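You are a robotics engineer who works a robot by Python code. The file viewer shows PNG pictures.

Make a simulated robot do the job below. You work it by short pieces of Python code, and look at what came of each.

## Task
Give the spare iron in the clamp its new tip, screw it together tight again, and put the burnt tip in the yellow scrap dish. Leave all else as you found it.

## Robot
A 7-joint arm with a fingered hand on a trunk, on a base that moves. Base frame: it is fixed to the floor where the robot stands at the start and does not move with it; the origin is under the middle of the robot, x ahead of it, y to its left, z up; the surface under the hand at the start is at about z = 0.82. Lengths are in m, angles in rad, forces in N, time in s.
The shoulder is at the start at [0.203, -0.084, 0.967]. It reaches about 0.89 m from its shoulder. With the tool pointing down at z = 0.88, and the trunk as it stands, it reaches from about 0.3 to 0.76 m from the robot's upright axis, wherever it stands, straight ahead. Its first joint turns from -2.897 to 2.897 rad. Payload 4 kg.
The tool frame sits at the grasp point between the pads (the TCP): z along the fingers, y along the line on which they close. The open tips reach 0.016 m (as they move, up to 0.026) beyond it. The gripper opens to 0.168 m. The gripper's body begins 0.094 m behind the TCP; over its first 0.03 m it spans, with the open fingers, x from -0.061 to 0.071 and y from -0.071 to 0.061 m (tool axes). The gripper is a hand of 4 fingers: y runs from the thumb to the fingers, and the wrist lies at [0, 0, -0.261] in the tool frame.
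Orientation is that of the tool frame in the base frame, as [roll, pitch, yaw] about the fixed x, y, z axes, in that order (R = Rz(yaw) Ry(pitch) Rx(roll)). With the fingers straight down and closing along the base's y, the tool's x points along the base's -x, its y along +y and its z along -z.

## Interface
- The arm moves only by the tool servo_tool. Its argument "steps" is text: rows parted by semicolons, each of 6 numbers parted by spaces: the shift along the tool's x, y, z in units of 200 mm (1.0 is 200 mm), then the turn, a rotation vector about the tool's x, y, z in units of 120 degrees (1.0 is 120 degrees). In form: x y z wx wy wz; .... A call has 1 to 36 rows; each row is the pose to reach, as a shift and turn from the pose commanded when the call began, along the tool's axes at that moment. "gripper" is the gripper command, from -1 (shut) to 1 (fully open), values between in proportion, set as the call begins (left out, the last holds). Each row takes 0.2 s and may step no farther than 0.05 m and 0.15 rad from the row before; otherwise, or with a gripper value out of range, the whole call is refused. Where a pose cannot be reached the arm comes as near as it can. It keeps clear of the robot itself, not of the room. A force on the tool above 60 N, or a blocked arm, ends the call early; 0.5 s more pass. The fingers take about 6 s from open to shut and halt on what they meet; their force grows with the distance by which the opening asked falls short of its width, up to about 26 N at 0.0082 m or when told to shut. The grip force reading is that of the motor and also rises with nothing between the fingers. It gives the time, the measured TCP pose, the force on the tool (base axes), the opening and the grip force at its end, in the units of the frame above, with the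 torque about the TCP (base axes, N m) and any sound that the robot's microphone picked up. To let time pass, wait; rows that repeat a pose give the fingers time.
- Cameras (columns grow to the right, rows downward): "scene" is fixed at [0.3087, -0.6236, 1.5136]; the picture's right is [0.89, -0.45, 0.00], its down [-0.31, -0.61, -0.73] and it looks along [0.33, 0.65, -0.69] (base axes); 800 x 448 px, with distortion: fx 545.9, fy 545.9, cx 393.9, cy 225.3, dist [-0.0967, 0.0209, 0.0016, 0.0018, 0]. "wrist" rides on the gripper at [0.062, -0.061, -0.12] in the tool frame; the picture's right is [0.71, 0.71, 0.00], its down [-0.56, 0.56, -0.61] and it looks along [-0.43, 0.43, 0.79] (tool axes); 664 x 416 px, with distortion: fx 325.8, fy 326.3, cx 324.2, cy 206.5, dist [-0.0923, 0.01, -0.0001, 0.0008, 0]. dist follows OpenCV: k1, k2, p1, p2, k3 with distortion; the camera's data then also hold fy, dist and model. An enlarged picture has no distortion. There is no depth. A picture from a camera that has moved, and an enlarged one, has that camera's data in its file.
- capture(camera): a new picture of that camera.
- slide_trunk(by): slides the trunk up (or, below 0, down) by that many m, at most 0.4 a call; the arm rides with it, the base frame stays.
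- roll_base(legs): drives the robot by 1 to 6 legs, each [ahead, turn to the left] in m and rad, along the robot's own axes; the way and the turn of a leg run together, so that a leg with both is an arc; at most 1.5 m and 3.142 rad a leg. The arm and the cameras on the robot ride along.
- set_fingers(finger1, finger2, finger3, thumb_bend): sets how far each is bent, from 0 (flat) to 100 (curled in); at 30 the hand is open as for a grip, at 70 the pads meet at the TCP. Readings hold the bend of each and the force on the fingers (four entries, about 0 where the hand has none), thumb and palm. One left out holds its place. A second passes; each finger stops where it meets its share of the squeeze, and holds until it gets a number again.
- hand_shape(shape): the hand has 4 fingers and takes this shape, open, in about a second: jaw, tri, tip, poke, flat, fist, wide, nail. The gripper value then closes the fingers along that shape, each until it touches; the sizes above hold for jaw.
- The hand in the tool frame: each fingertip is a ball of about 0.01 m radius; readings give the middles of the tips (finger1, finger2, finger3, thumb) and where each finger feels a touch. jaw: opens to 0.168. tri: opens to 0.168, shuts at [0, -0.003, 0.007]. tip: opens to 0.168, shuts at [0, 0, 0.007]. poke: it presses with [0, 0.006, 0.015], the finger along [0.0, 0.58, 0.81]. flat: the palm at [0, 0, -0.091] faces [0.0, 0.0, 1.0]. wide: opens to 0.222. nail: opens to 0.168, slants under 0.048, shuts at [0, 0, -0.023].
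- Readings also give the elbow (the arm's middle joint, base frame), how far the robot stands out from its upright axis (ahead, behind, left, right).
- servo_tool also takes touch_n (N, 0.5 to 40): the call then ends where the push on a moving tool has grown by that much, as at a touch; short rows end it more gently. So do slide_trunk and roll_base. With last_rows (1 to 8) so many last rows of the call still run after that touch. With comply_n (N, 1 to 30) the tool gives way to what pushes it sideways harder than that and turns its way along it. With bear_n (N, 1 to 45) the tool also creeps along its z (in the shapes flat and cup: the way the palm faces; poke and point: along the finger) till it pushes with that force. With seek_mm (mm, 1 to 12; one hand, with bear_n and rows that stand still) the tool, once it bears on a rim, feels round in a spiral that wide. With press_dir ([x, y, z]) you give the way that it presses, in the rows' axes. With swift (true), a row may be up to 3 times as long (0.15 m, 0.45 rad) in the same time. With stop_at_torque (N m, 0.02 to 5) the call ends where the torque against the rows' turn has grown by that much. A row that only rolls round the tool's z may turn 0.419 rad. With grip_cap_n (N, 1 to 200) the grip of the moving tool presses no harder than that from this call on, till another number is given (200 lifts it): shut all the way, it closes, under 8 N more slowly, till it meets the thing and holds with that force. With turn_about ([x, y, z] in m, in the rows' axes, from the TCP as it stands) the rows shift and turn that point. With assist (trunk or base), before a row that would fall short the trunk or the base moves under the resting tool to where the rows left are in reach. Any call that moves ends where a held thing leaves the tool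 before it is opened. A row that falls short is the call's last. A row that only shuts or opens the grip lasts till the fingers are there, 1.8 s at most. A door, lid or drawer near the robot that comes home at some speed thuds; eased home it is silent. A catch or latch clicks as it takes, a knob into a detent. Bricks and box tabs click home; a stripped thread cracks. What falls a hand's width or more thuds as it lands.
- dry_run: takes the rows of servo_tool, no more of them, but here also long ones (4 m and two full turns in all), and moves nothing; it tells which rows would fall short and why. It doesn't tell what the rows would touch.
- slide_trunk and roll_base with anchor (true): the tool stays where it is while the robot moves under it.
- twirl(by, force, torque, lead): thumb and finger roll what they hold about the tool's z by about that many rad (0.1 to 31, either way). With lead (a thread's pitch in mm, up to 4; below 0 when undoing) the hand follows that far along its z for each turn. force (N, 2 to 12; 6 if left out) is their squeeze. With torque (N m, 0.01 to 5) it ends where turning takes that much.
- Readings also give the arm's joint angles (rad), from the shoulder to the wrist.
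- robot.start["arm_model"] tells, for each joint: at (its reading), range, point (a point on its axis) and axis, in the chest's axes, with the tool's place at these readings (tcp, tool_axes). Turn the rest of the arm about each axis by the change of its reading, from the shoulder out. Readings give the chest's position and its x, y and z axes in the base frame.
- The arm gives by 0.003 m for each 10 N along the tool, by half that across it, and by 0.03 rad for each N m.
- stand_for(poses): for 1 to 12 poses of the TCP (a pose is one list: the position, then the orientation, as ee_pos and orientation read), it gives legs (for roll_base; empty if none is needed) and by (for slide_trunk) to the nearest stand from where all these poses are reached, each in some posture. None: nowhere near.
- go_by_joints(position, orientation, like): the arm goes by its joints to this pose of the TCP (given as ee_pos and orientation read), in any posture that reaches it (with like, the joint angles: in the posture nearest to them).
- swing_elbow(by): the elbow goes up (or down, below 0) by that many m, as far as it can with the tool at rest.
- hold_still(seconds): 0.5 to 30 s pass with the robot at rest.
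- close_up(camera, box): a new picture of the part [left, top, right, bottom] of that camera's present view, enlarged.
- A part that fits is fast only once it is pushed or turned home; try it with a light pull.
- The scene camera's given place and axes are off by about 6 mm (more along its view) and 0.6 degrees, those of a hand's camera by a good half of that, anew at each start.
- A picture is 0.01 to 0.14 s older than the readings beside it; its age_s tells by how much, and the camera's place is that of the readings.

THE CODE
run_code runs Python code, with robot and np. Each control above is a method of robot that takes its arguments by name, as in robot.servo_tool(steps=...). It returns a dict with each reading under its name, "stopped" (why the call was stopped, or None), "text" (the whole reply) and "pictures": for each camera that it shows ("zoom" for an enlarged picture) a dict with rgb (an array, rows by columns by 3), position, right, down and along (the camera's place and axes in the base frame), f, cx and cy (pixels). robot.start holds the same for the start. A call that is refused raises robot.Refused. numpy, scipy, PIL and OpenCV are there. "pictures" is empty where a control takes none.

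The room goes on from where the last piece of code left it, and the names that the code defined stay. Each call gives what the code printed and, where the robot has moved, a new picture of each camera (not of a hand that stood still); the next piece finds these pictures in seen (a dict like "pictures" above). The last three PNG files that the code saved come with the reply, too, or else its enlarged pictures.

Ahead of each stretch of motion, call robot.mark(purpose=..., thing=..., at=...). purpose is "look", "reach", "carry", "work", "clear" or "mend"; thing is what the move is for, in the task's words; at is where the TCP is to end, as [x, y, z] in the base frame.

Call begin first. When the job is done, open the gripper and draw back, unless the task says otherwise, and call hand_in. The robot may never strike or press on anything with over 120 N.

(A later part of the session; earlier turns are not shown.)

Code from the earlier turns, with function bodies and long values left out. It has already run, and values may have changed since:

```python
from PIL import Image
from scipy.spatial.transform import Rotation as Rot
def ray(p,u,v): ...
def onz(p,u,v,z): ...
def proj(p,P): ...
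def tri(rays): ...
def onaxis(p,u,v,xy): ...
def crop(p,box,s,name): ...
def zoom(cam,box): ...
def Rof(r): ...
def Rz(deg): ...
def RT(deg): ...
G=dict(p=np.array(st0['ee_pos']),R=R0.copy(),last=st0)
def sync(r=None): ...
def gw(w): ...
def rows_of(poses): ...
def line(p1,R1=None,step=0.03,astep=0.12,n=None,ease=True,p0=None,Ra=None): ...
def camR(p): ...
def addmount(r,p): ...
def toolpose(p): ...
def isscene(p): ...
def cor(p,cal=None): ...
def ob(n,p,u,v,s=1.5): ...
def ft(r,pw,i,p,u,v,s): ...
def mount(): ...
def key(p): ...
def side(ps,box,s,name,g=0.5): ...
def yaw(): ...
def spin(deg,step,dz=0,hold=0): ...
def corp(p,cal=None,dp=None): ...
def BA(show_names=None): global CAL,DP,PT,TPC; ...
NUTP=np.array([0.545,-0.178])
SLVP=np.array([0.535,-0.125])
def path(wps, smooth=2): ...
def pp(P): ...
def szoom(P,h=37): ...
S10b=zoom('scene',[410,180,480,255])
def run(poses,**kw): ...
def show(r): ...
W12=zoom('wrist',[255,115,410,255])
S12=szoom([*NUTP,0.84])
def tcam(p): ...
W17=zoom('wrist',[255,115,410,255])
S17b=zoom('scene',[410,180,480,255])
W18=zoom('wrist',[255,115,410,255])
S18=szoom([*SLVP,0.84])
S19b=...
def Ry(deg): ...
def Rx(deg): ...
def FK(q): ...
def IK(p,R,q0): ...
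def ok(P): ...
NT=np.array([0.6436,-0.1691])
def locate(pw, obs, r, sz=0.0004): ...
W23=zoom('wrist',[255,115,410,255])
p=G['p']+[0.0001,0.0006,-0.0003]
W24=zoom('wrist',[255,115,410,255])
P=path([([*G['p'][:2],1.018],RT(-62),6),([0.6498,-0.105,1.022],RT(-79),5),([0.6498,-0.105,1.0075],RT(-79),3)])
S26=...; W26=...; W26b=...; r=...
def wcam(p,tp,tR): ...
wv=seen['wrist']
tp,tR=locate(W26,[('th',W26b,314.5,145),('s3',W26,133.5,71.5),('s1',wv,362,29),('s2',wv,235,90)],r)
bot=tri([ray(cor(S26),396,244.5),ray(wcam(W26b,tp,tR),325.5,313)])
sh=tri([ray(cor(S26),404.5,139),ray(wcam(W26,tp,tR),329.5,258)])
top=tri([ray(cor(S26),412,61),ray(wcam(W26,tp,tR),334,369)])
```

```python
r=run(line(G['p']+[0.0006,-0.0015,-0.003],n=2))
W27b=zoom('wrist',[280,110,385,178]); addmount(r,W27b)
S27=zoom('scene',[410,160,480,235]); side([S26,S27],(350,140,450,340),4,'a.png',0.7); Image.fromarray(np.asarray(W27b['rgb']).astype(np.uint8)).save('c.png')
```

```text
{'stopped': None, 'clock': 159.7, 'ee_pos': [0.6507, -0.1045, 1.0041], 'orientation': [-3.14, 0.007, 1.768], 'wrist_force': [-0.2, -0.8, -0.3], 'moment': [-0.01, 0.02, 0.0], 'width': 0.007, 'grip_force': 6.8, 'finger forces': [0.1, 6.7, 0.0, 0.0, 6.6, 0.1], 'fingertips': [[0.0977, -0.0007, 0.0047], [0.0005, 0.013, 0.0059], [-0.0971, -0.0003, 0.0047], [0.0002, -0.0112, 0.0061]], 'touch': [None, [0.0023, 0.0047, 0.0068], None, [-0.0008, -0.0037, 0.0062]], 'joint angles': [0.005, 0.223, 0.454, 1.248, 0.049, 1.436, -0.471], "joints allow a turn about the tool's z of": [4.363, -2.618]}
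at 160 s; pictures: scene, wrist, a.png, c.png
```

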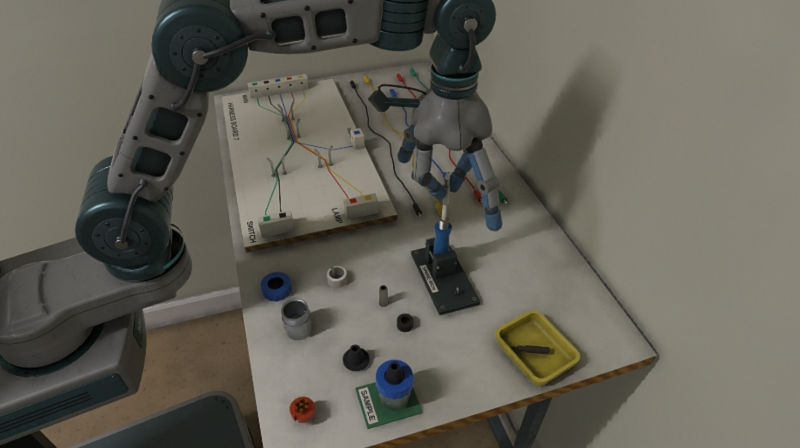

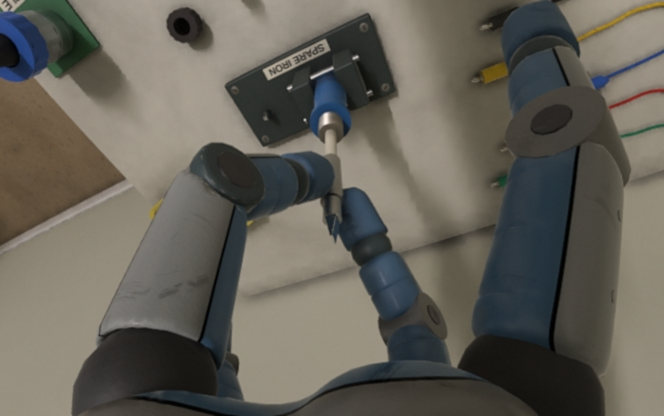

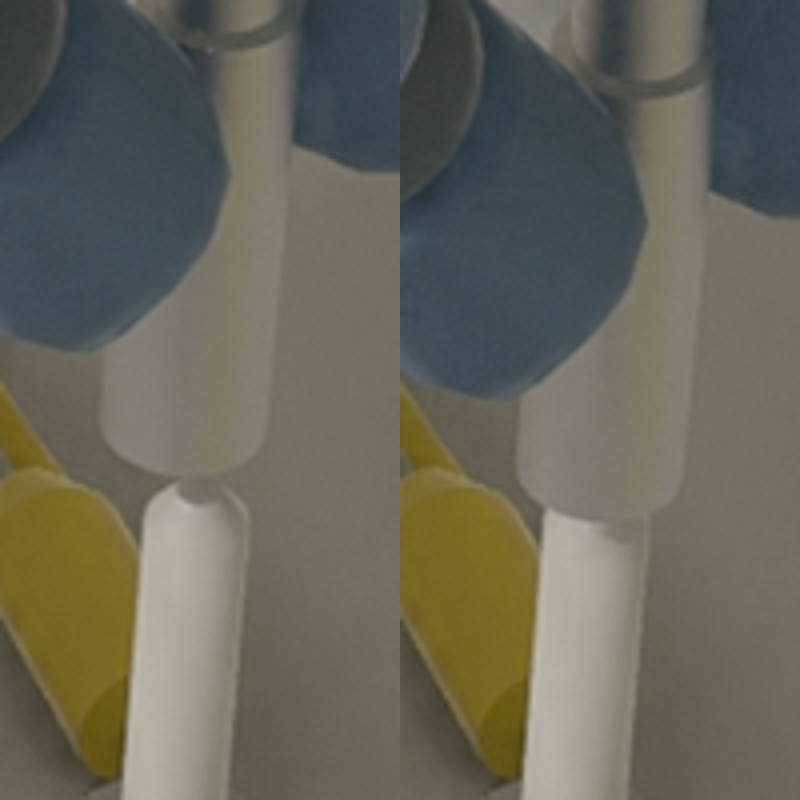

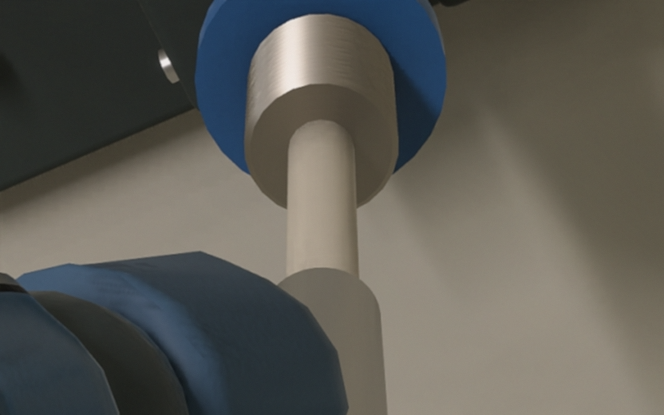

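```python
r=run(line(G['p']+[0,0,-0.035],step=0.0017,ease=False),touch_n=2.5)
W28=zoom('wrist',[255,115,410,255]); addmount(r,W28); print(G['p'],toolpose(W28)[0])
S28=zoom('scene',[410,180,480,255]); side([S17b,S28],(330,40,460,310),3,'a.png',0.7); Image.fromarray(np.asarray(W28['rgb']).astype(np.uint8)).save('c.png')
```

```text
{'stopped': "stopped in row 21: the force on the tool changed by as much as was asked; the commanded pose now lies on the row's line, as far along as the tool got", 'clock': 164.7, 'ee_pos': [0.6499, -0.1057, 0.9711], 'orientation': [-3.14, 0.007, 1.768], 'wrist_force': [0.0, 0.3, 1.3], 'moment': [0.0, 0.0, -0.02], 'width': 0.0071, 'grip_force': 7.2, 'finger forces': [0.0, 7.2, 0.0, 0.0, 7.2, 0.1], 'fingertips': [[0.0977, -0.0007, 0.0047], [0.0, 0.0114, 0.0055], [-0.0971, -0.0003, 0.0047], [0.0002, -0.0112, 0.0061]], 'touch': [None, [0.0009, 0.0052, 0.0063], None, [-0.0013, -0.0036, 0.0062]], 'joint angles': [-0.003, 0.239, 0.463, 1.349, 0.026, 1.326, -0.457], "joints allow a turn about the tool's z of": [4.712, -2.618], 'stopped in row 21': "the force on the tool changed by as much as was asked; the commanded pose now lies on the row's line, as far along as the tool got"}
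[ 0.6504 -0.1065  0.9711] [ 0.6492 -0.1062  0.9718]
at 165 s; pictures: scene, wrist, a.png, c.png
```

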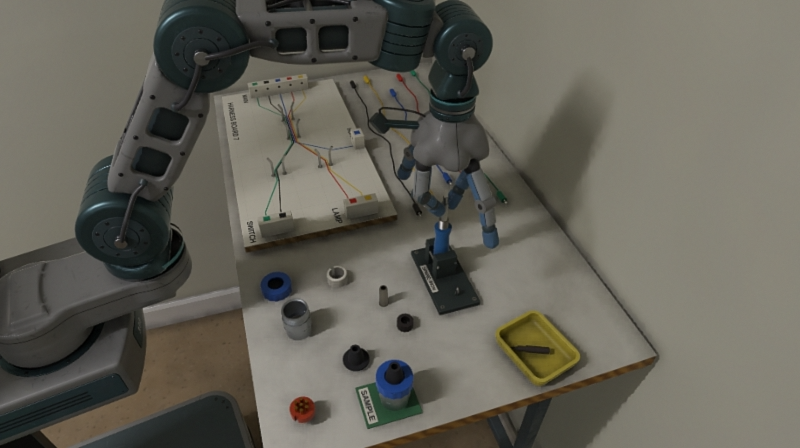

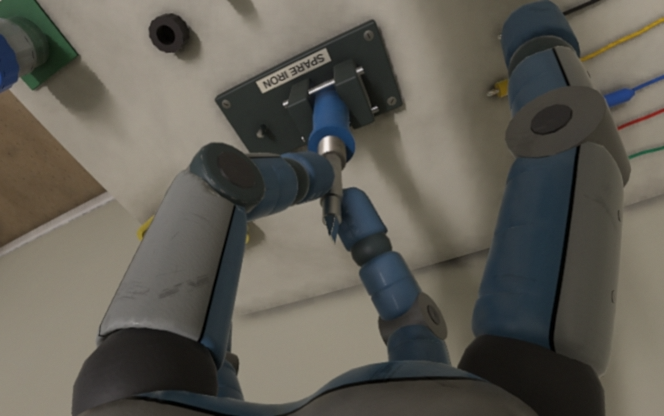

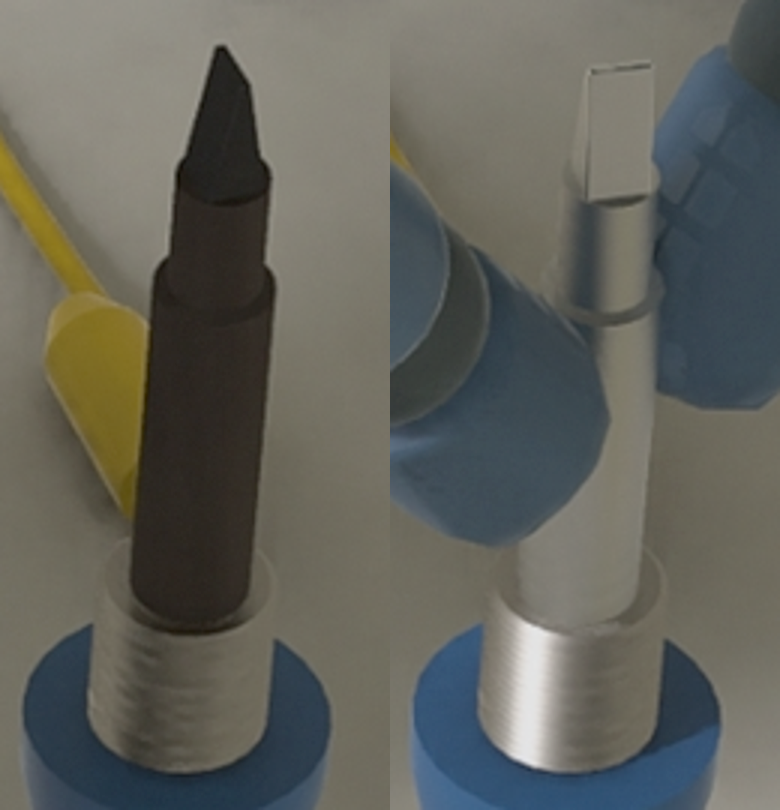

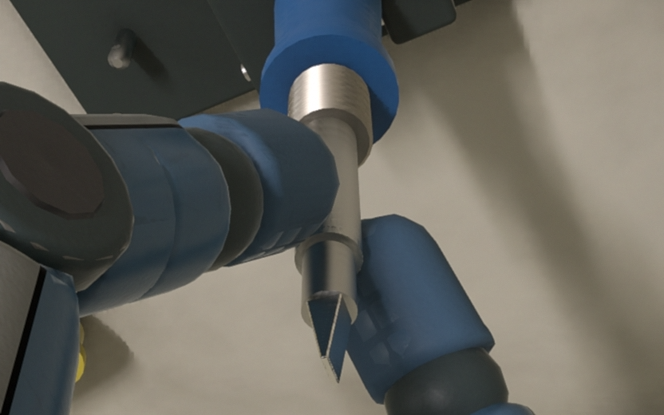

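```python
robot.mark(purpose="clear",thing="new tip",at=[*G['p'][:2],1.035])
SEAT=G['p'].copy()
r=run([(G['p']+[0,0,0.0003],G['R'])]*3,gripper=gw(0.028))
P=path([([*G['p'][:2],1.038],G['R'],4),([0.555,-0.122,1.03],RT(-83),5),([0.535,-0.1262,0.90],RT(-85),6),([0.535,-0.1262,0.853],RT(-85),5)])
if r['width']>0.022 and ok(P):
    robot.mark(purpose="reach",thing="sleeve of the spare iron",at=[0.535,-0.126,0.853])
    r=run(P)
    W29=zoom('wrist',[255,115,410,255]); addmount(r,W29); print(toolpose(W29)[0],toolpose(W29)[1][:,2])
    S29=szoom([*SLVP,0.84])
    side([W17,W18,W29],(180,60,480,380),2,'a.png',0.7); side([S18,S29],(250,100,550,330),2,'b.png',0.7)
```

```text
{'stopped': None, 'clock': 166.0, 'ee_pos': [0.65, -0.1057, 0.9706], 'orientation': [-3.14, 0.007, 1.768], 'wrist_force': [0.3, -0.4, -0.2], 'mean force': [-0.01, 0.06, 0.04], 'moment': [-0.01, -0.02, 0.01], 'width': 0.0289, 'grip_force': 0.0, 'finger forces': [0.0, 0.1, 0.0, 0.1, 0.0, 0.1], 'fingertips': [[0.1228, -0.0003, -0.0105], [0.0003, 0.0229, 0.0067], [-0.1234, 0.0, -0.0109], [-0.0004, -0.023, 0.0061]], 'joint angles': [-0.003, 0.239, 0.463, 1.349, 0.026, 1.326, -0.457], "joints allow a turn about the tool's z of": [4.712, -2.618]}
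{'stopped': None, 'clock': 170.9, 'ee_pos': [0.5349, -0.1251, 0.853], 'orientation': [3.142, 0.004, 1.656], 'wrist_force': [-0.8, 0.3, -0.7], 'moment': [-0.01, -0.03, 0.0], 'width': 0.029, 'grip_force': 0.1, 'finger forces': [0.0, 0.1, 0.1, 0.0, 0.0, 0.1], 'fingertips': [[0.1236, 0.0005, -0.0116], [0.0003, 0.0229, 0.0067], [-0.1246, 0.0002, -0.0117], [-0.0004, -0.023, 0.0061]], 'joint angles': [0.007, 0.374, 0.269, 2.082, 0.005, 0.789, -0.471], "joints allow a turn about the tool's z of": [3.665, -2.793]}
[ 0.5345 -0.1265  0.8521] [-0.0003 -0.004  -1.    ]
at 171 s; pictures: scene, wrist, a.png, b.png
```

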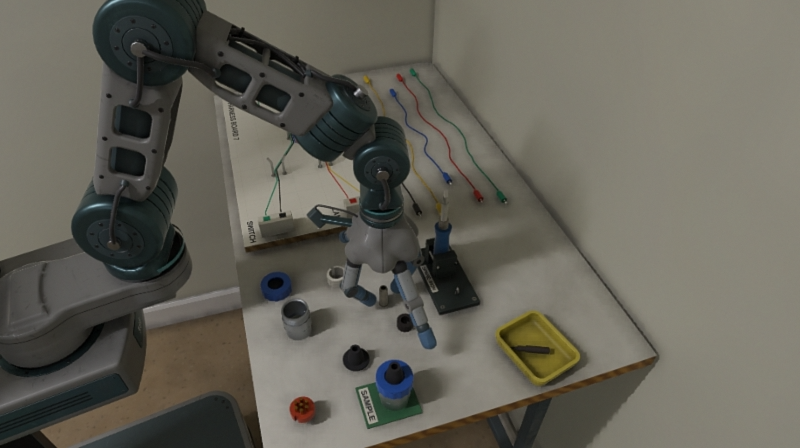

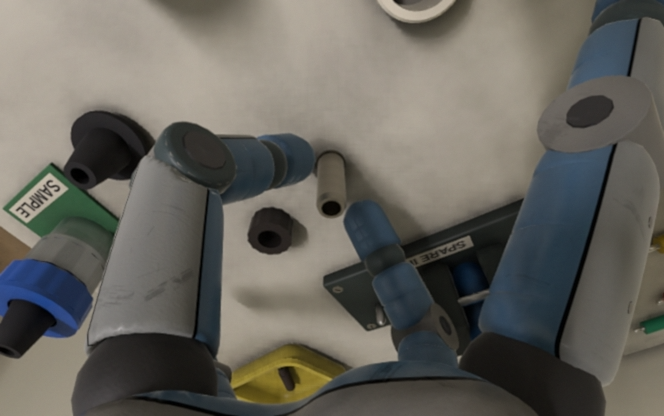

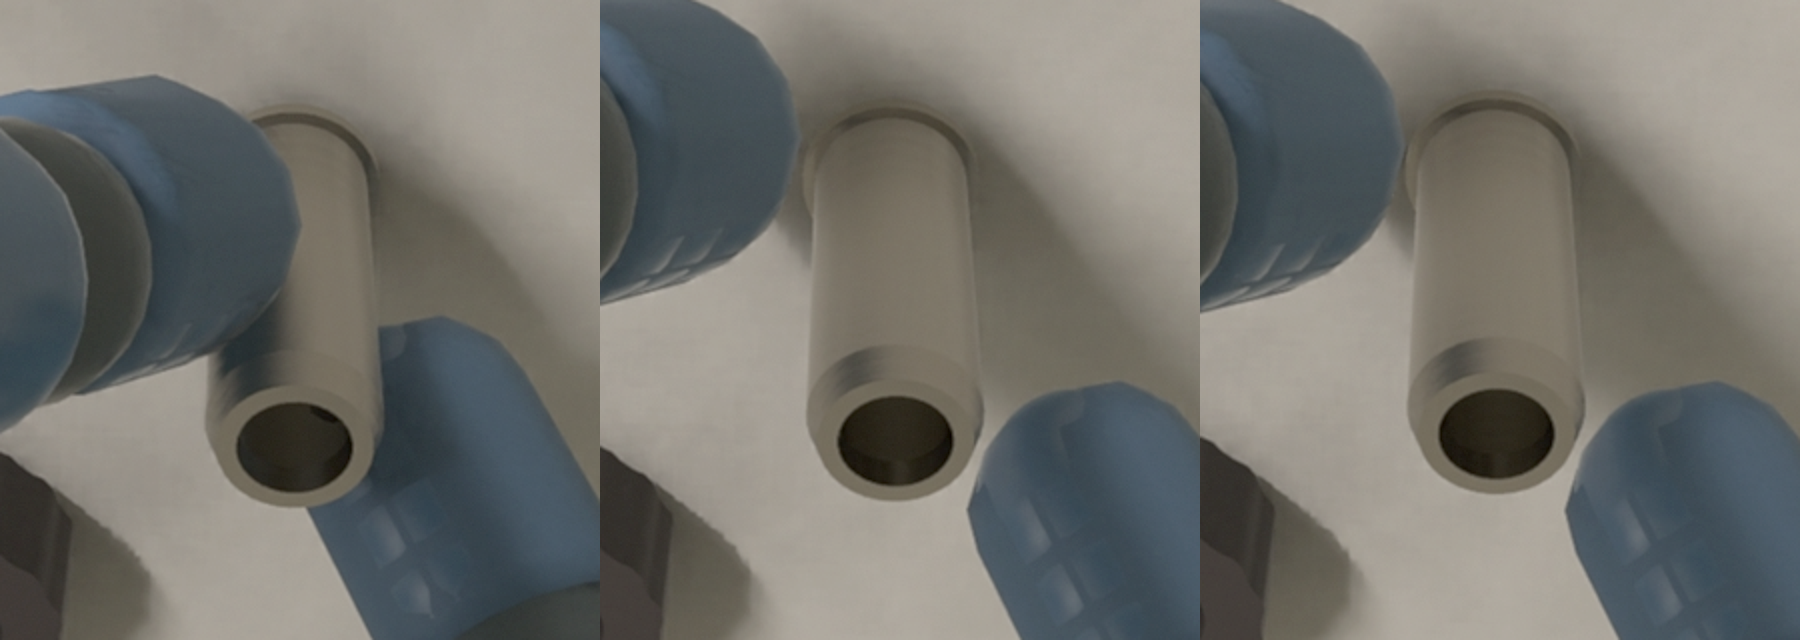

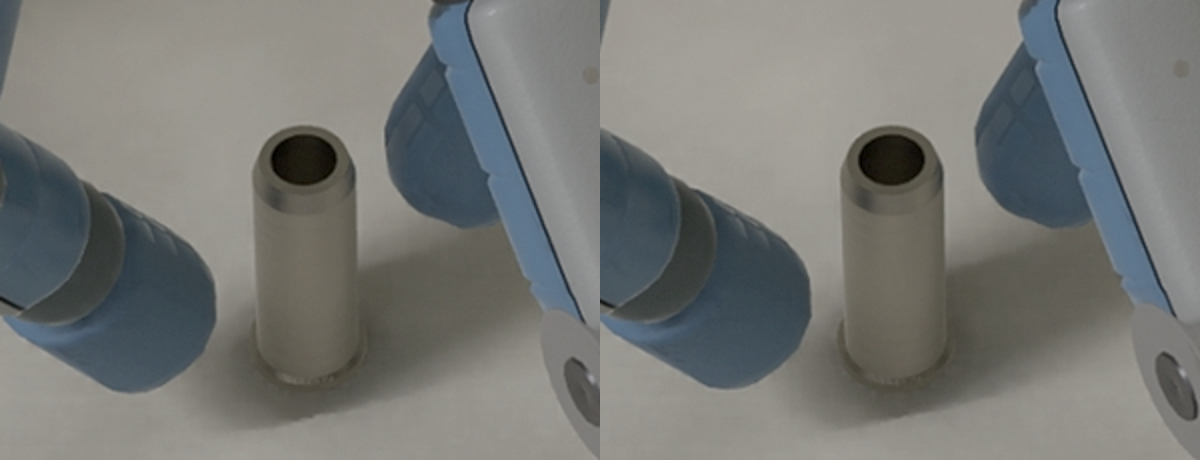

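```python
r=run([(G['p'],G['R'])]*6,gripper=-1,grip_cap_n=7)
W30=zoom('wrist',[255,115,410,255])
P=path([([*G['p'][:2],0.89],RT(-85),3),([0.55,-0.123,1.045],RT(-83),5),([0.6503,-0.1062,1.053],RT(-79),6),([0.6503,-0.1062,1.033],RT(-79),3)])
if r['finger forces'][1]>3 and r['finger forces'][4]>3 and ok(P):
    robot.mark(purpose="carry",thing="sleeve of the spare iron",at=[0.650,-0.105,0.9695])
    r=run(P)
    W31=zoom('wrist',[255,115,410,255]); addmount(r,W31); print(toolpose(W31)[0],toolpose(W31)[1][:,2])
    W31b=zoom('wrist',[280,110,385,178])
    S31=zoom('scene',[410,160,480,235])
```

```text
{'stopped': None, 'clock': 173.4, 'ee_pos': [0.535, -0.1249, 0.8531], 'orientation': [3.142, 0.004, 1.656], 'wrist_force': [-0.6, -0.7, 1.1], 'mean force': [-0.15, 0.16, 0.04], 'moment': [-0.05, -0.01, -0.02], 'width': 0.0103, 'grip_force': 6.9, 'finger forces': [0.1, 6.3, 0.1, 0.0, 6.4, 0.0], 'fingertips': [[0.1041, 0.0, 0.002], [0.0, 0.0127, 0.0063], [-0.0984, -0.0001, 0.0058], [-0.0004, -0.014, 0.0058]], 'touch': [None, [-0.0002, 0.0065, 0.006], None, [0.0004, -0.0066, 0.0055]], 'joint angles': [0.007, 0.374, 0.269, 2.082, 0.005, 0.789, -0.471], "joints allow a turn about the tool's z of": [3.665, -2.793]}
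{'stopped': None, 'clock': 177.9, 'ee_pos': [0.6503, -0.1045, 1.0336], 'orientation': [3.137, 0.004, 1.766], 'wrist_force': [0.3, 0.4, -0.8], 'moment': [0.01, -0.02, -0.01], 'width': 0.0102, 'grip_force': 6.3, 'finger forces': [0.0, 6.4, 0.0, 0.0, 6.4, 0.0], 'fingertips': [[0.0965, 0.0001, 0.0048], [0.0, 0.0127, 0.0063], [-0.0984, -0.0001, 0.0058], [-0.0004, -0.014, 0.0058]], 'touch': [None, [-0.0001, 0.0061, 0.0058], None, [-0.0003, -0.0066, 0.0059]], 'joint angles': [0.257, -0.22, 0.511, 1.058, 0.665, 1.567, -0.897], "joints allow a turn about the tool's z of": [3.491, -3.316]}
[ 0.65   -0.1045  1.0327] [ 0.0043 -0.002  -1.    ]
at 178 s; pictures: scene, wrist, 179_zoom.png, 180_zoom.png, 181_zoom.png
```

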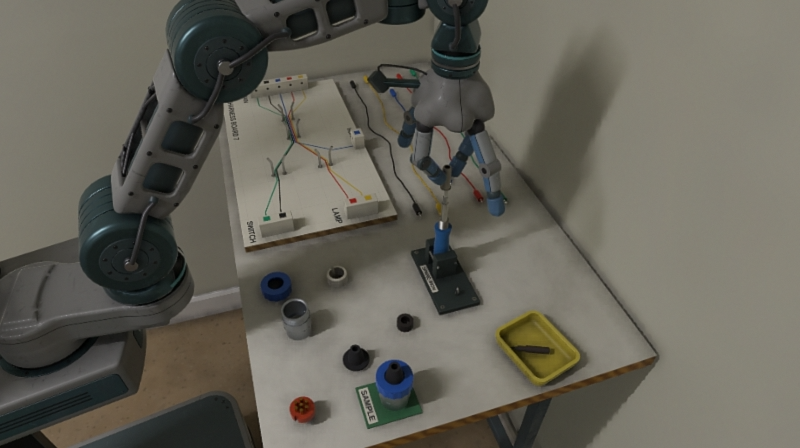

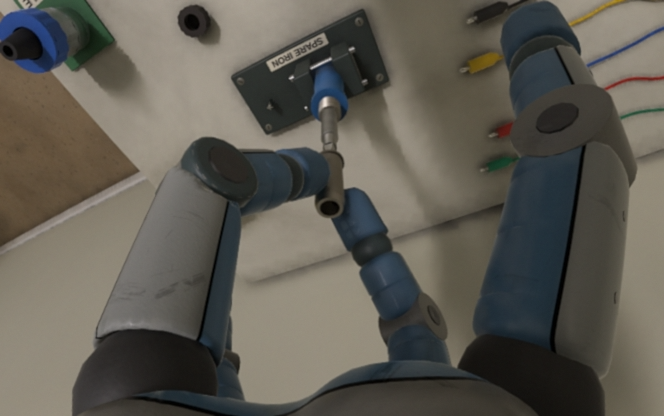

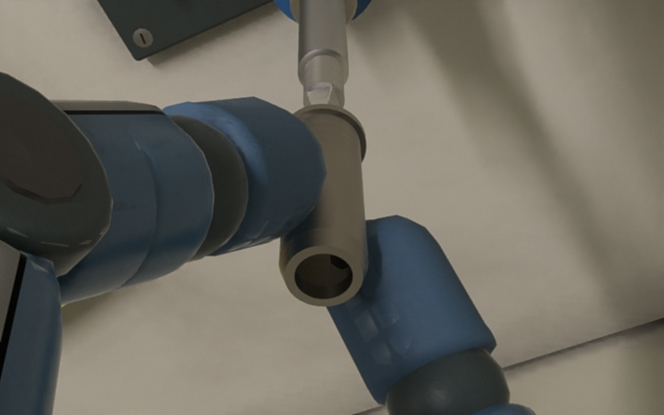

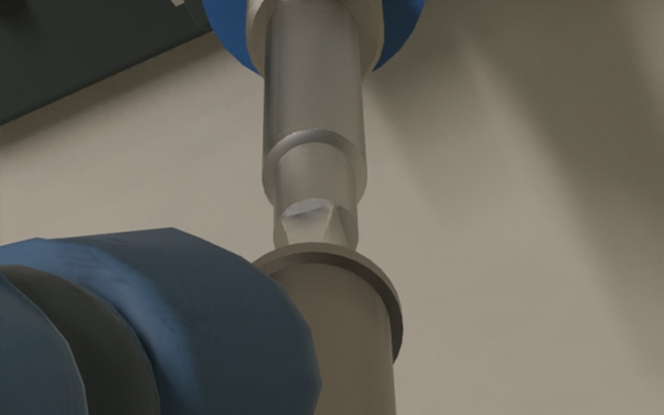

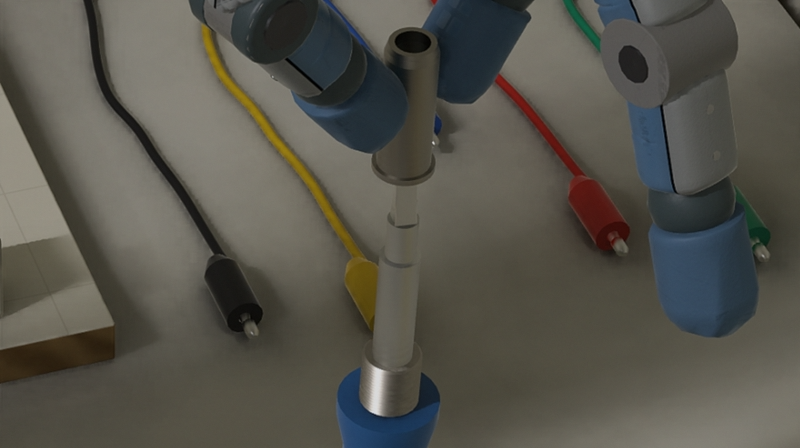

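```python
p=G['p']+[0.001,-0.0003,-0.002]
r=run([(p,G['R'])]+line(p+[0,0,-0.013],n=6,p0=p,ease=False))
W32b=zoom('wrist',[280,110,385,178]); addmount(r,W32b); print(toolpose(W32b)[0],toolpose(W32b)[1][:,2])
S32=zoom('scene',[410,160,480,235]); side([S31,S32],(350,20,450,300),3,'a.png',0.7); Image.fromarray(np.asarray(W32b['rgb']).astype(np.uint8)).save('c.png')
```

```text
{'stopped': None, 'clock': 179.7, 'ee_pos': [0.6506, -0.1066, 1.0175], 'orientation': [3.14, 0.004, 1.767], 'wrist_force': [-0.5, -0.6, -0.7], 'moment': [-0.01, 0.01, -0.02], 'width': 0.0102, 'grip_force': 7.2, 'finger forces': [0.0, 6.5, 0.0, 0.1, 6.4, 0.1], 'fingertips': [[0.0965, 0.0001, 0.0048], [0.0, 0.0127, 0.0063], [-0.0984, -0.0001, 0.0058], [-0.0004, -0.014, 0.0058]], 'touch': [None, [0.0001, 0.0062, 0.0062], None, [0.0009, -0.0068, 0.0061]], 'joint angles': [0.375, -0.41, 0.593, 0.979, 0.913, 1.564, -1.072], "joints allow a turn about the tool's z of": [4.189, -2.618]}
[ 0.6504 -0.1057  1.0178] [ 0.0032 -0.0052 -1.    ]
at 180 s; pictures: scene, wrist, a.png, c.png
```

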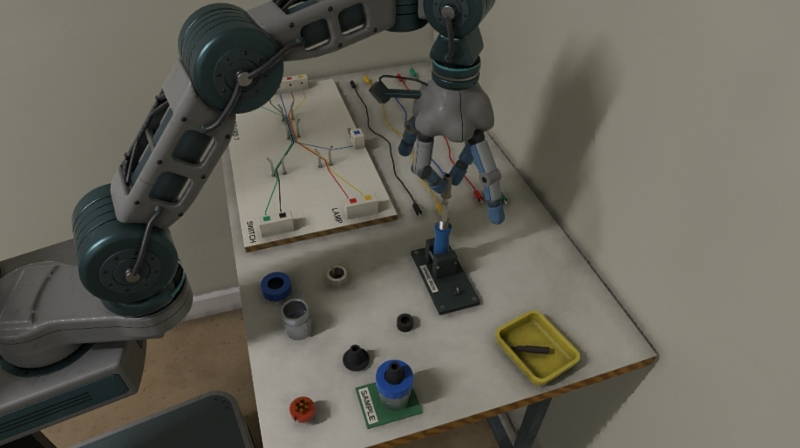

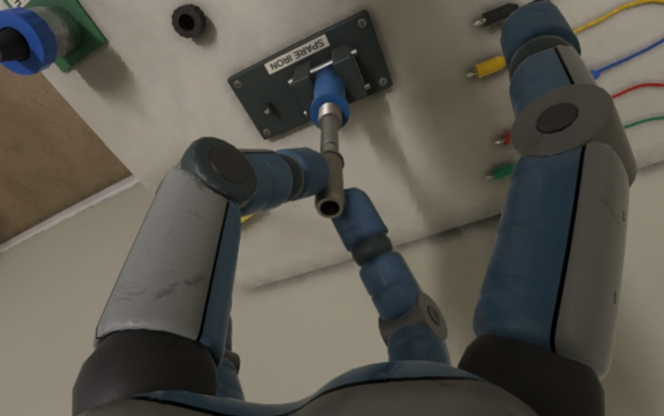

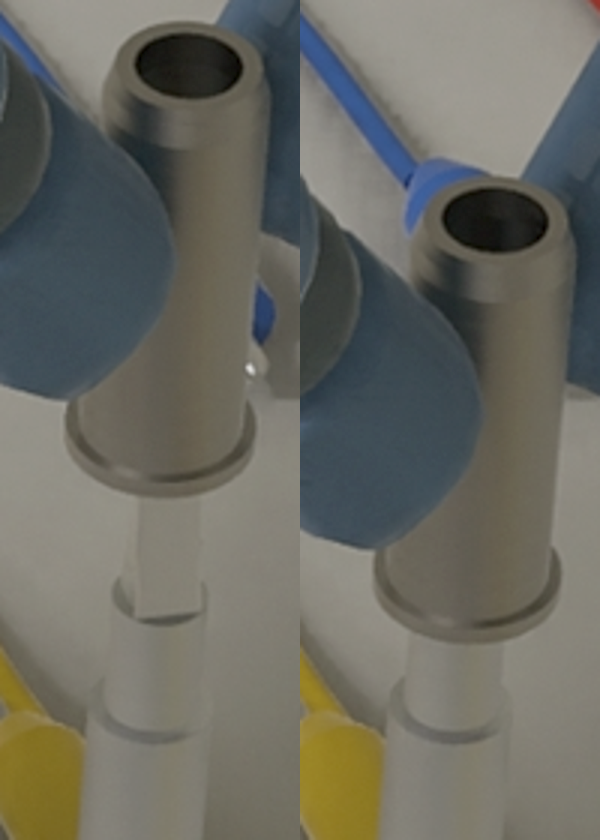

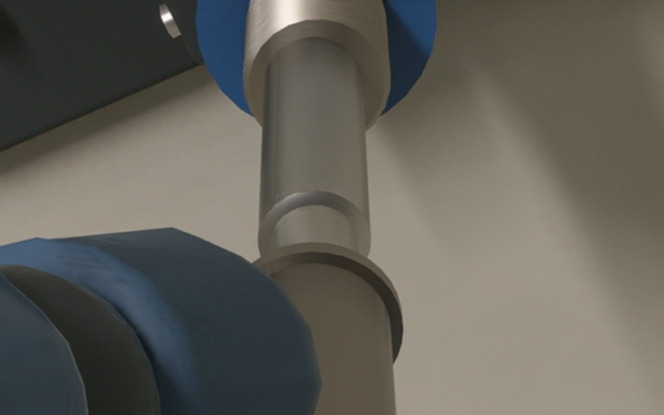

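```python
p=G['p']+[-0.0005,0.0002,-0.010]
print(ok(line(p+[0,0,-0.04],n=25,ease=False)))
r=run(line(p,n=5,ease=False))
W33b=zoom('wrist',[280,110,385,178]); addmount(r,W33b); print(toolpose(W33b)[0],toolpose(W33b)[1][:,2])
S33=zoom('scene',[410,160,480,235]); side([S31,S33],(350,60,450,340),3,'a.png',0.7); Image.fromarray(np.asarray(W33b['rgb']).astype(np.uint8)).save('c.png')
```

```text
True
{'stopped': None, 'clock': 181.1, 'ee_pos': [0.6499, -0.105, 1.0076], 'orientation': [3.14, 0.004, 1.767], 'wrist_force': [-0.4, 0.6, -0.6], 'moment': [0.0, 0.01, 0.01], 'width': 0.0102, 'grip_force': 7.2, 'finger forces': [0.1, 6.4, 0.0, 0.0, 6.4, 0.1], 'fingertips': [[0.0965, 0.0001, 0.0048], [0.0, 0.0127, 0.0063], [-0.0984, -0.0001, 0.0058], [-0.0004, -0.014, 0.0058]], 'touch': [None, [0.0001, 0.0057, 0.0062], None, [-0.0001, -0.0069, 0.0071]], 'joint angles': [0.449, -0.524, 0.646, 0.927, 1.026, 1.564, -1.148], "joints allow a turn about the tool's z of": [4.363, -2.618]}
[ 0.6495 -0.1056  1.0089] [ 0.0008 -0.0048 -1.    ]
at 181 s; pictures: scene, wrist, a.png, c.png
```

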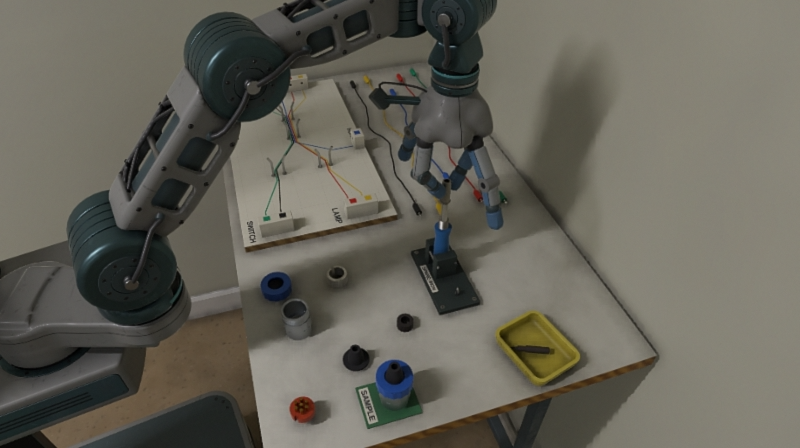

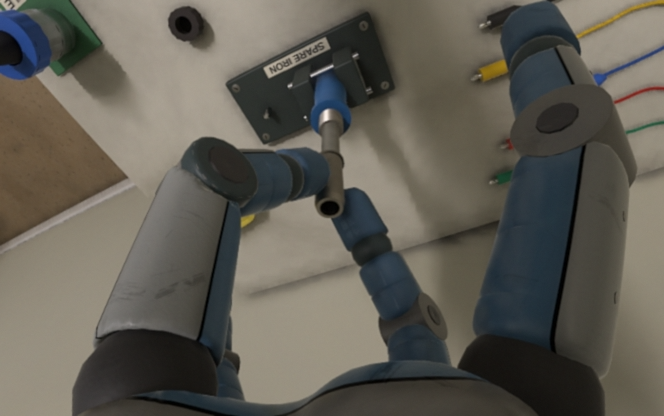

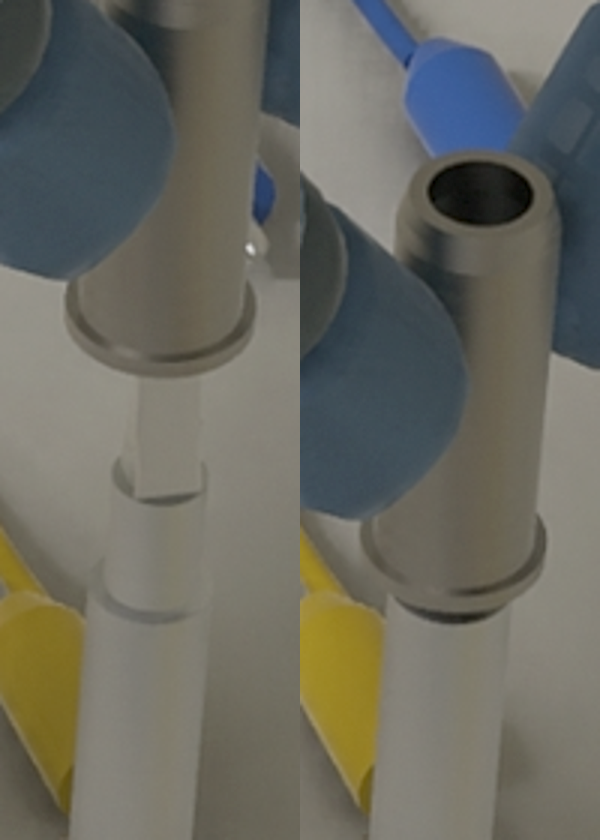

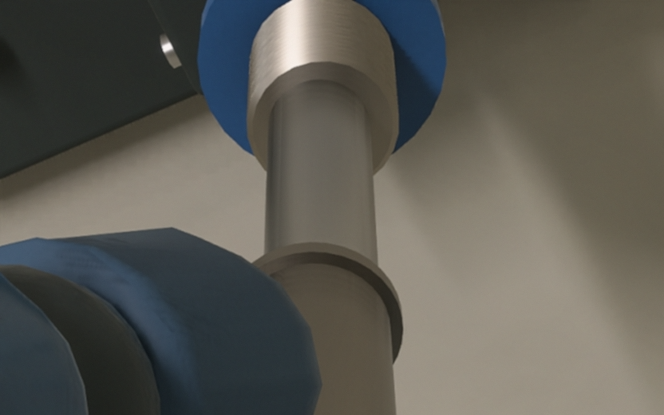

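```python
p=G['p']+[0.00025,0.0004,-0.0008]
P=[(p,G['R'])]+line(p+[0,0,-0.0395],n=24,p0=p,ease=False)
if ok(P):
    r=run(P,touch_n=2.5); G['p'][:2]=p[:2]
W34=zoom('wrist',[255,115,410,255]); addmount(r,W34); print(G['p'],toolpose(W34)[0],toolpose(W34)[1][:,2])
S34=zoom('scene',[410,180,480,255]); side([S10b,S34],(330,40,460,310),3,'a.png',0.7); Image.fromarray(np.asarray(W34['rgb']).astype(np.uint8)).save('c.png')
```

```text
{'stopped': "stopped in row 25: the force on the tool changed by as much as was asked; the commanded pose now lies on the row's line, as far along as the tool got", 'clock': 186.8, 'ee_pos': [0.6504, -0.1047, 0.9696], 'orientation': [3.14, 0.004, 1.767], 'wrist_force': [0.6, -0.4, 2.0], 'moment': [0.0, 0.03, 0.01], 'width': 0.0102, 'grip_force': 7.0, 'finger forces': [0.1, 7.1, 0.0, 0.0, 6.8, 0.0], 'fingertips': [[0.0965, 0.0001, 0.0048], [0.0, 0.0127, 0.0063], [-0.0984, -0.0001, 0.0058], [-0.0004, -0.014, 0.0058]], 'touch': [None, [0.0002, 0.0063, 0.0055], None, [0.0002, -0.007, 0.0054]], 'joint angles': [0.661, -0.813, 0.838, 0.733, 1.257, 1.566, -1.299], "joints allow a turn about the tool's z of": [4.538, -4.014], 'stopped in row 25': "the force on the tool changed by as much as was asked; the commanded pose now lies on the row's line, as far along as the tool got"}
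[ 0.6511 -0.1059  0.9696] [ 0.6508 -0.1046  0.9708] [ 0.0022 -0.0055 -1.    ]
at 187 s; pictures: scene, wrist, a.png, c.png
```

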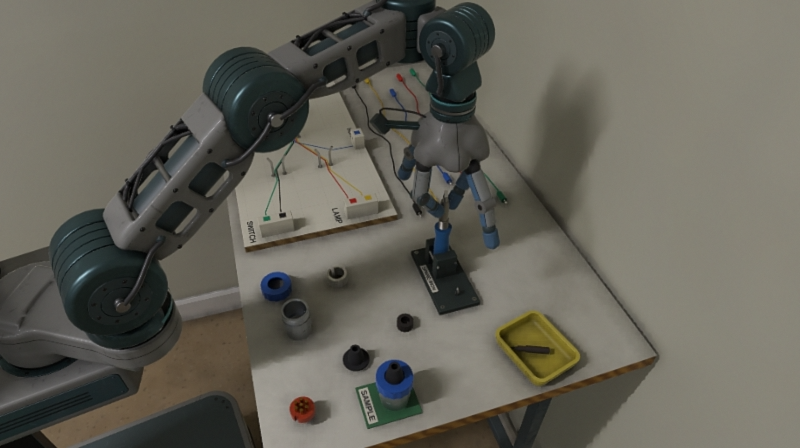

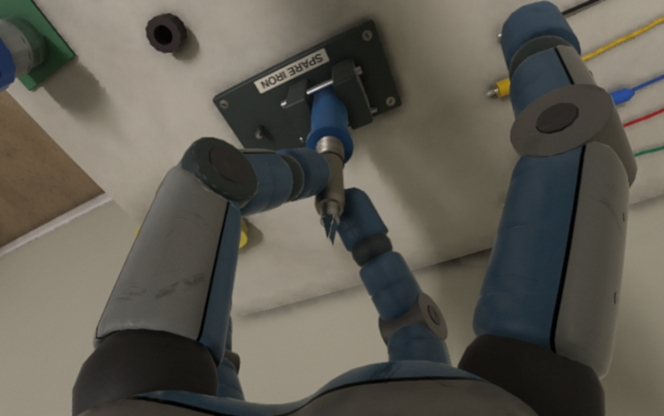

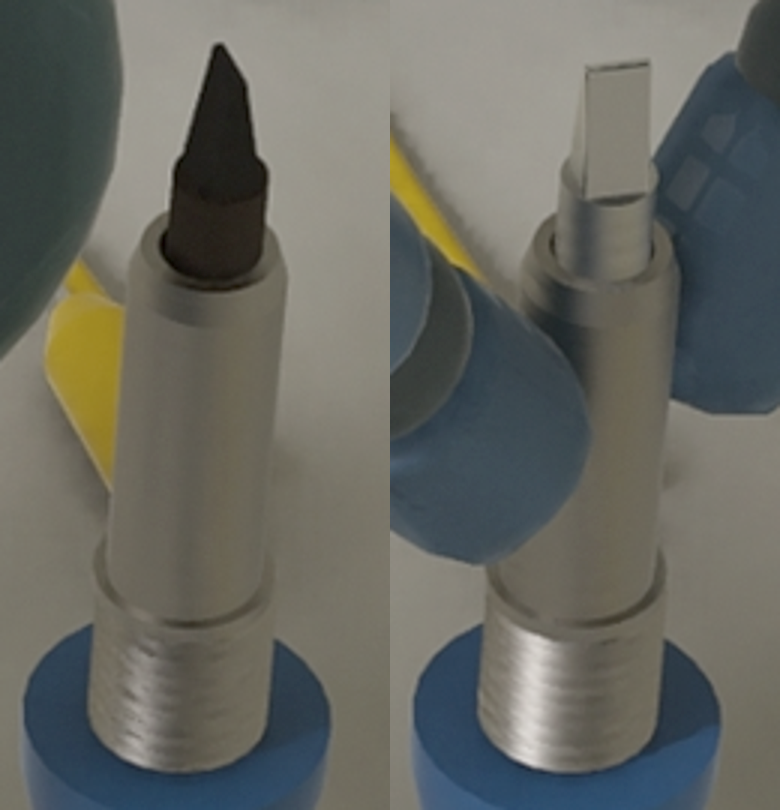

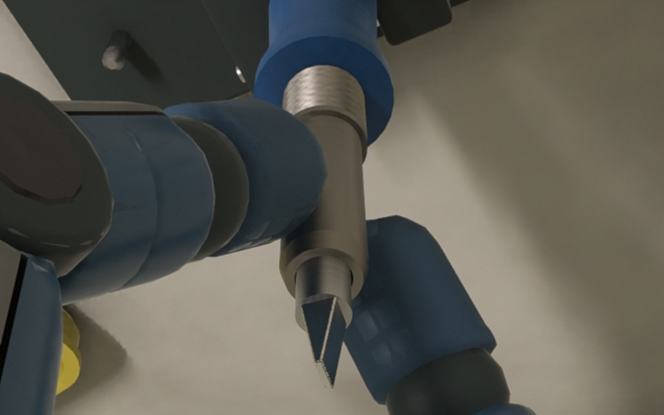

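```python
print(tri([ray(cor(S19b),533.5,374),ray(wcam(W17,np.array([0.5349,-0.1255,0.852]),toolpose(W17)[1]),145,376)]))
robot.mark(purpose="clear",thing="sleeve of the spare iron",at=[*G['p'][:2],1.045])
r=run([(G['p']+[0,0,0.0003],G['R'])]*3,gripper=gw(0.038))
NG=np.array([0.545,-0.1805])
P=path([([*G['p'][:2],1.045],G['R'],6),([0.56,-0.168,1.035],RT(-83),6),([*NG,0.90],RT(-85),6),([*NG,0.862],RT(-85),3)])
if r['width']>0.03 and ok(P):
    robot.mark(purpose="reach",thing="nut of the spare iron",at=[*NG,0.839])
    r=run(P)
    W35=zoom('wrist',[255,115,410,255]); addmount(r,W35); print(toolpose(W35)[0],toolpose(W35)[1][:,2])
    S35=szoom([*NUTP,0.84])
```

```text
(array([ 0.5455, -0.1792,  0.8345]), [0.00045518543117288845, 0.0004551854311727466])
{'stopped': None, 'clock': 188.4, 'ee_pos': [0.6505, -0.1047, 0.9691], 'orientation': [3.14, 0.004, 1.767], 'wrist_force': [-0.4, -0.8, 0.5], 'mean force': [0.09, -0.41, 0.23], 'moment': [-0.01, 0.05, 0.0], 'width': 0.0365, 'grip_force': 0.1, 'finger forces': [0.0, 0.0, 0.0, 0.0, 0.1, 0.0], 'fingertips': [[0.1245, -0.001, -0.0124], [0.0001, 0.0281, 0.0072], [-0.1229, 0.0003, -0.0133], [-0.0002, -0.028, 0.0072]], 'joint angles': [0.661, -0.815, 0.84, 0.733, 1.257, 1.566, -1.3], "joints allow a turn about the tool's z of": [4.538, -4.014]}
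{'stopped': None, 'clock': 193.4, 'ee_pos': [0.5437, -0.1808, 0.8613], 'orientation': [3.139, 0.004, 1.664], 'wrist_force': [-0.3, -0.1, -0.5], 'moment': [-0.01, 0.0, -0.01], 'width': 0.0365, 'grip_force': 0.1, 'finger forces': [0.0, 0.0, 0.0, 0.0, 0.0, 0.0], 'fingertips': [[0.1245, -0.001, -0.0124], [0.0001, 0.0281, 0.0072], [-0.124, 0.0002, -0.0129], [-0.0002, -0.028, 0.0072]], 'joint angles': [0.215, 0.206, 0.309, 1.984, 0.005, 0.845, -0.517], "joints allow a turn about the tool's z of": [3.665, -2.618]}
[ 0.5445 -0.1808  0.862 ] [ 0.0023 -0.0037 -1.    ]
at 193 s; pictures: scene, wrist, 200_zoom.png, 201_zoom.png
```

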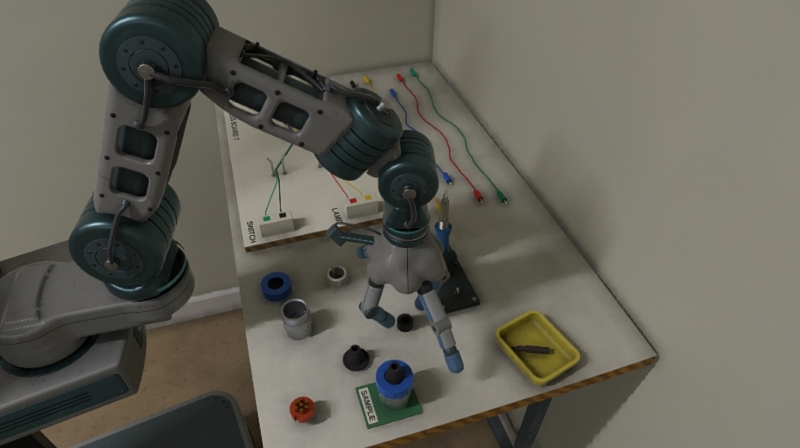

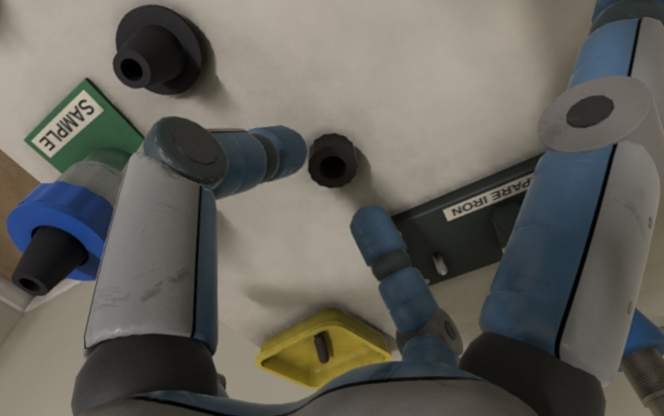

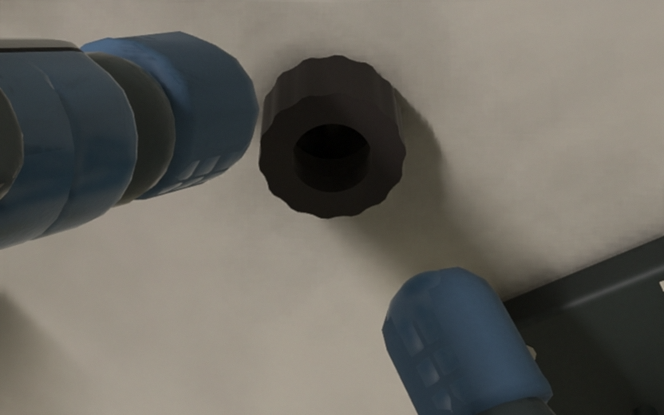

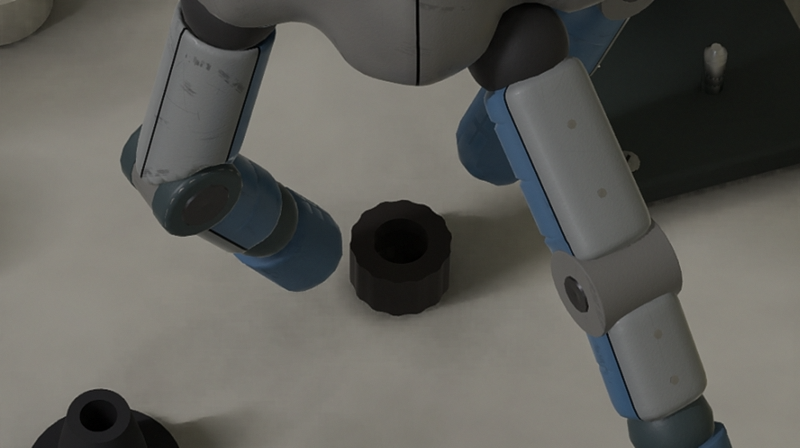

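```python
v=onz(tcam(W35),332.5,157,0.0267); print(v)
G['R']=Rot.from_matrix([toolpose(W35)[1],Rof(r)]).mean().as_matrix(); G['p']=np.array([0.5441,-0.1808,0.8617])
nutw=G['p']+G['R']@v; print(nutw)
p=nutw-RT(-85)@np.array([0.0002,0.0009,0]); p[2]=0.8388; print(p)
r=run(line(p,RT(-85),n=7),touch_n=3)
W36=zoom('wrist',[255,115,410,255]); addmount(r,W36); print(toolpose(W36)[0],toolpose(W36)[1][:,2])
S36=szoom([*NUTP,0.84])
side([W12,W36],(130,40,530,380),2,'a.png',0.7); side([S12,S36],(250,130,550,360),2,'b.png',0.7)
```

```text
[0.002  0.0007 0.0267]
[ 0.5446 -0.1789  0.835 ]
[ 0.5438 -0.1792  0.8388]
{'stopped': None, 'clock': 195.1, 'ee_pos': [0.5444, -0.1781, 0.8394], 'orientation': [3.139, 0.005, 1.655], 'wrist_force': [0.5, 0.6, -0.1], 'moment': [-0.02, 0.0, 0.01], 'width': 0.0365, 'grip_force': 0.0, 'finger forces': [0.1, 0.0, 0.0, 0.1, 0.0, 0.0], 'fingertips': [[0.1245, -0.001, -0.0124], [0.0001, 0.0281, 0.0072], [-0.124, 0.0002, -0.0129], [-0.0002, -0.028, 0.0072]], 'joint angles': [0.211, 0.208, 0.358, 2.007, 0.005, 0.773, -0.506], "joints allow a turn about the tool's z of": [3.665, -2.618]}
[ 0.5456 -0.1793  0.8393] [ 0.0029 -0.004  -1.    ]
at 195 s; pictures: scene, wrist, a.png, b.png
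```

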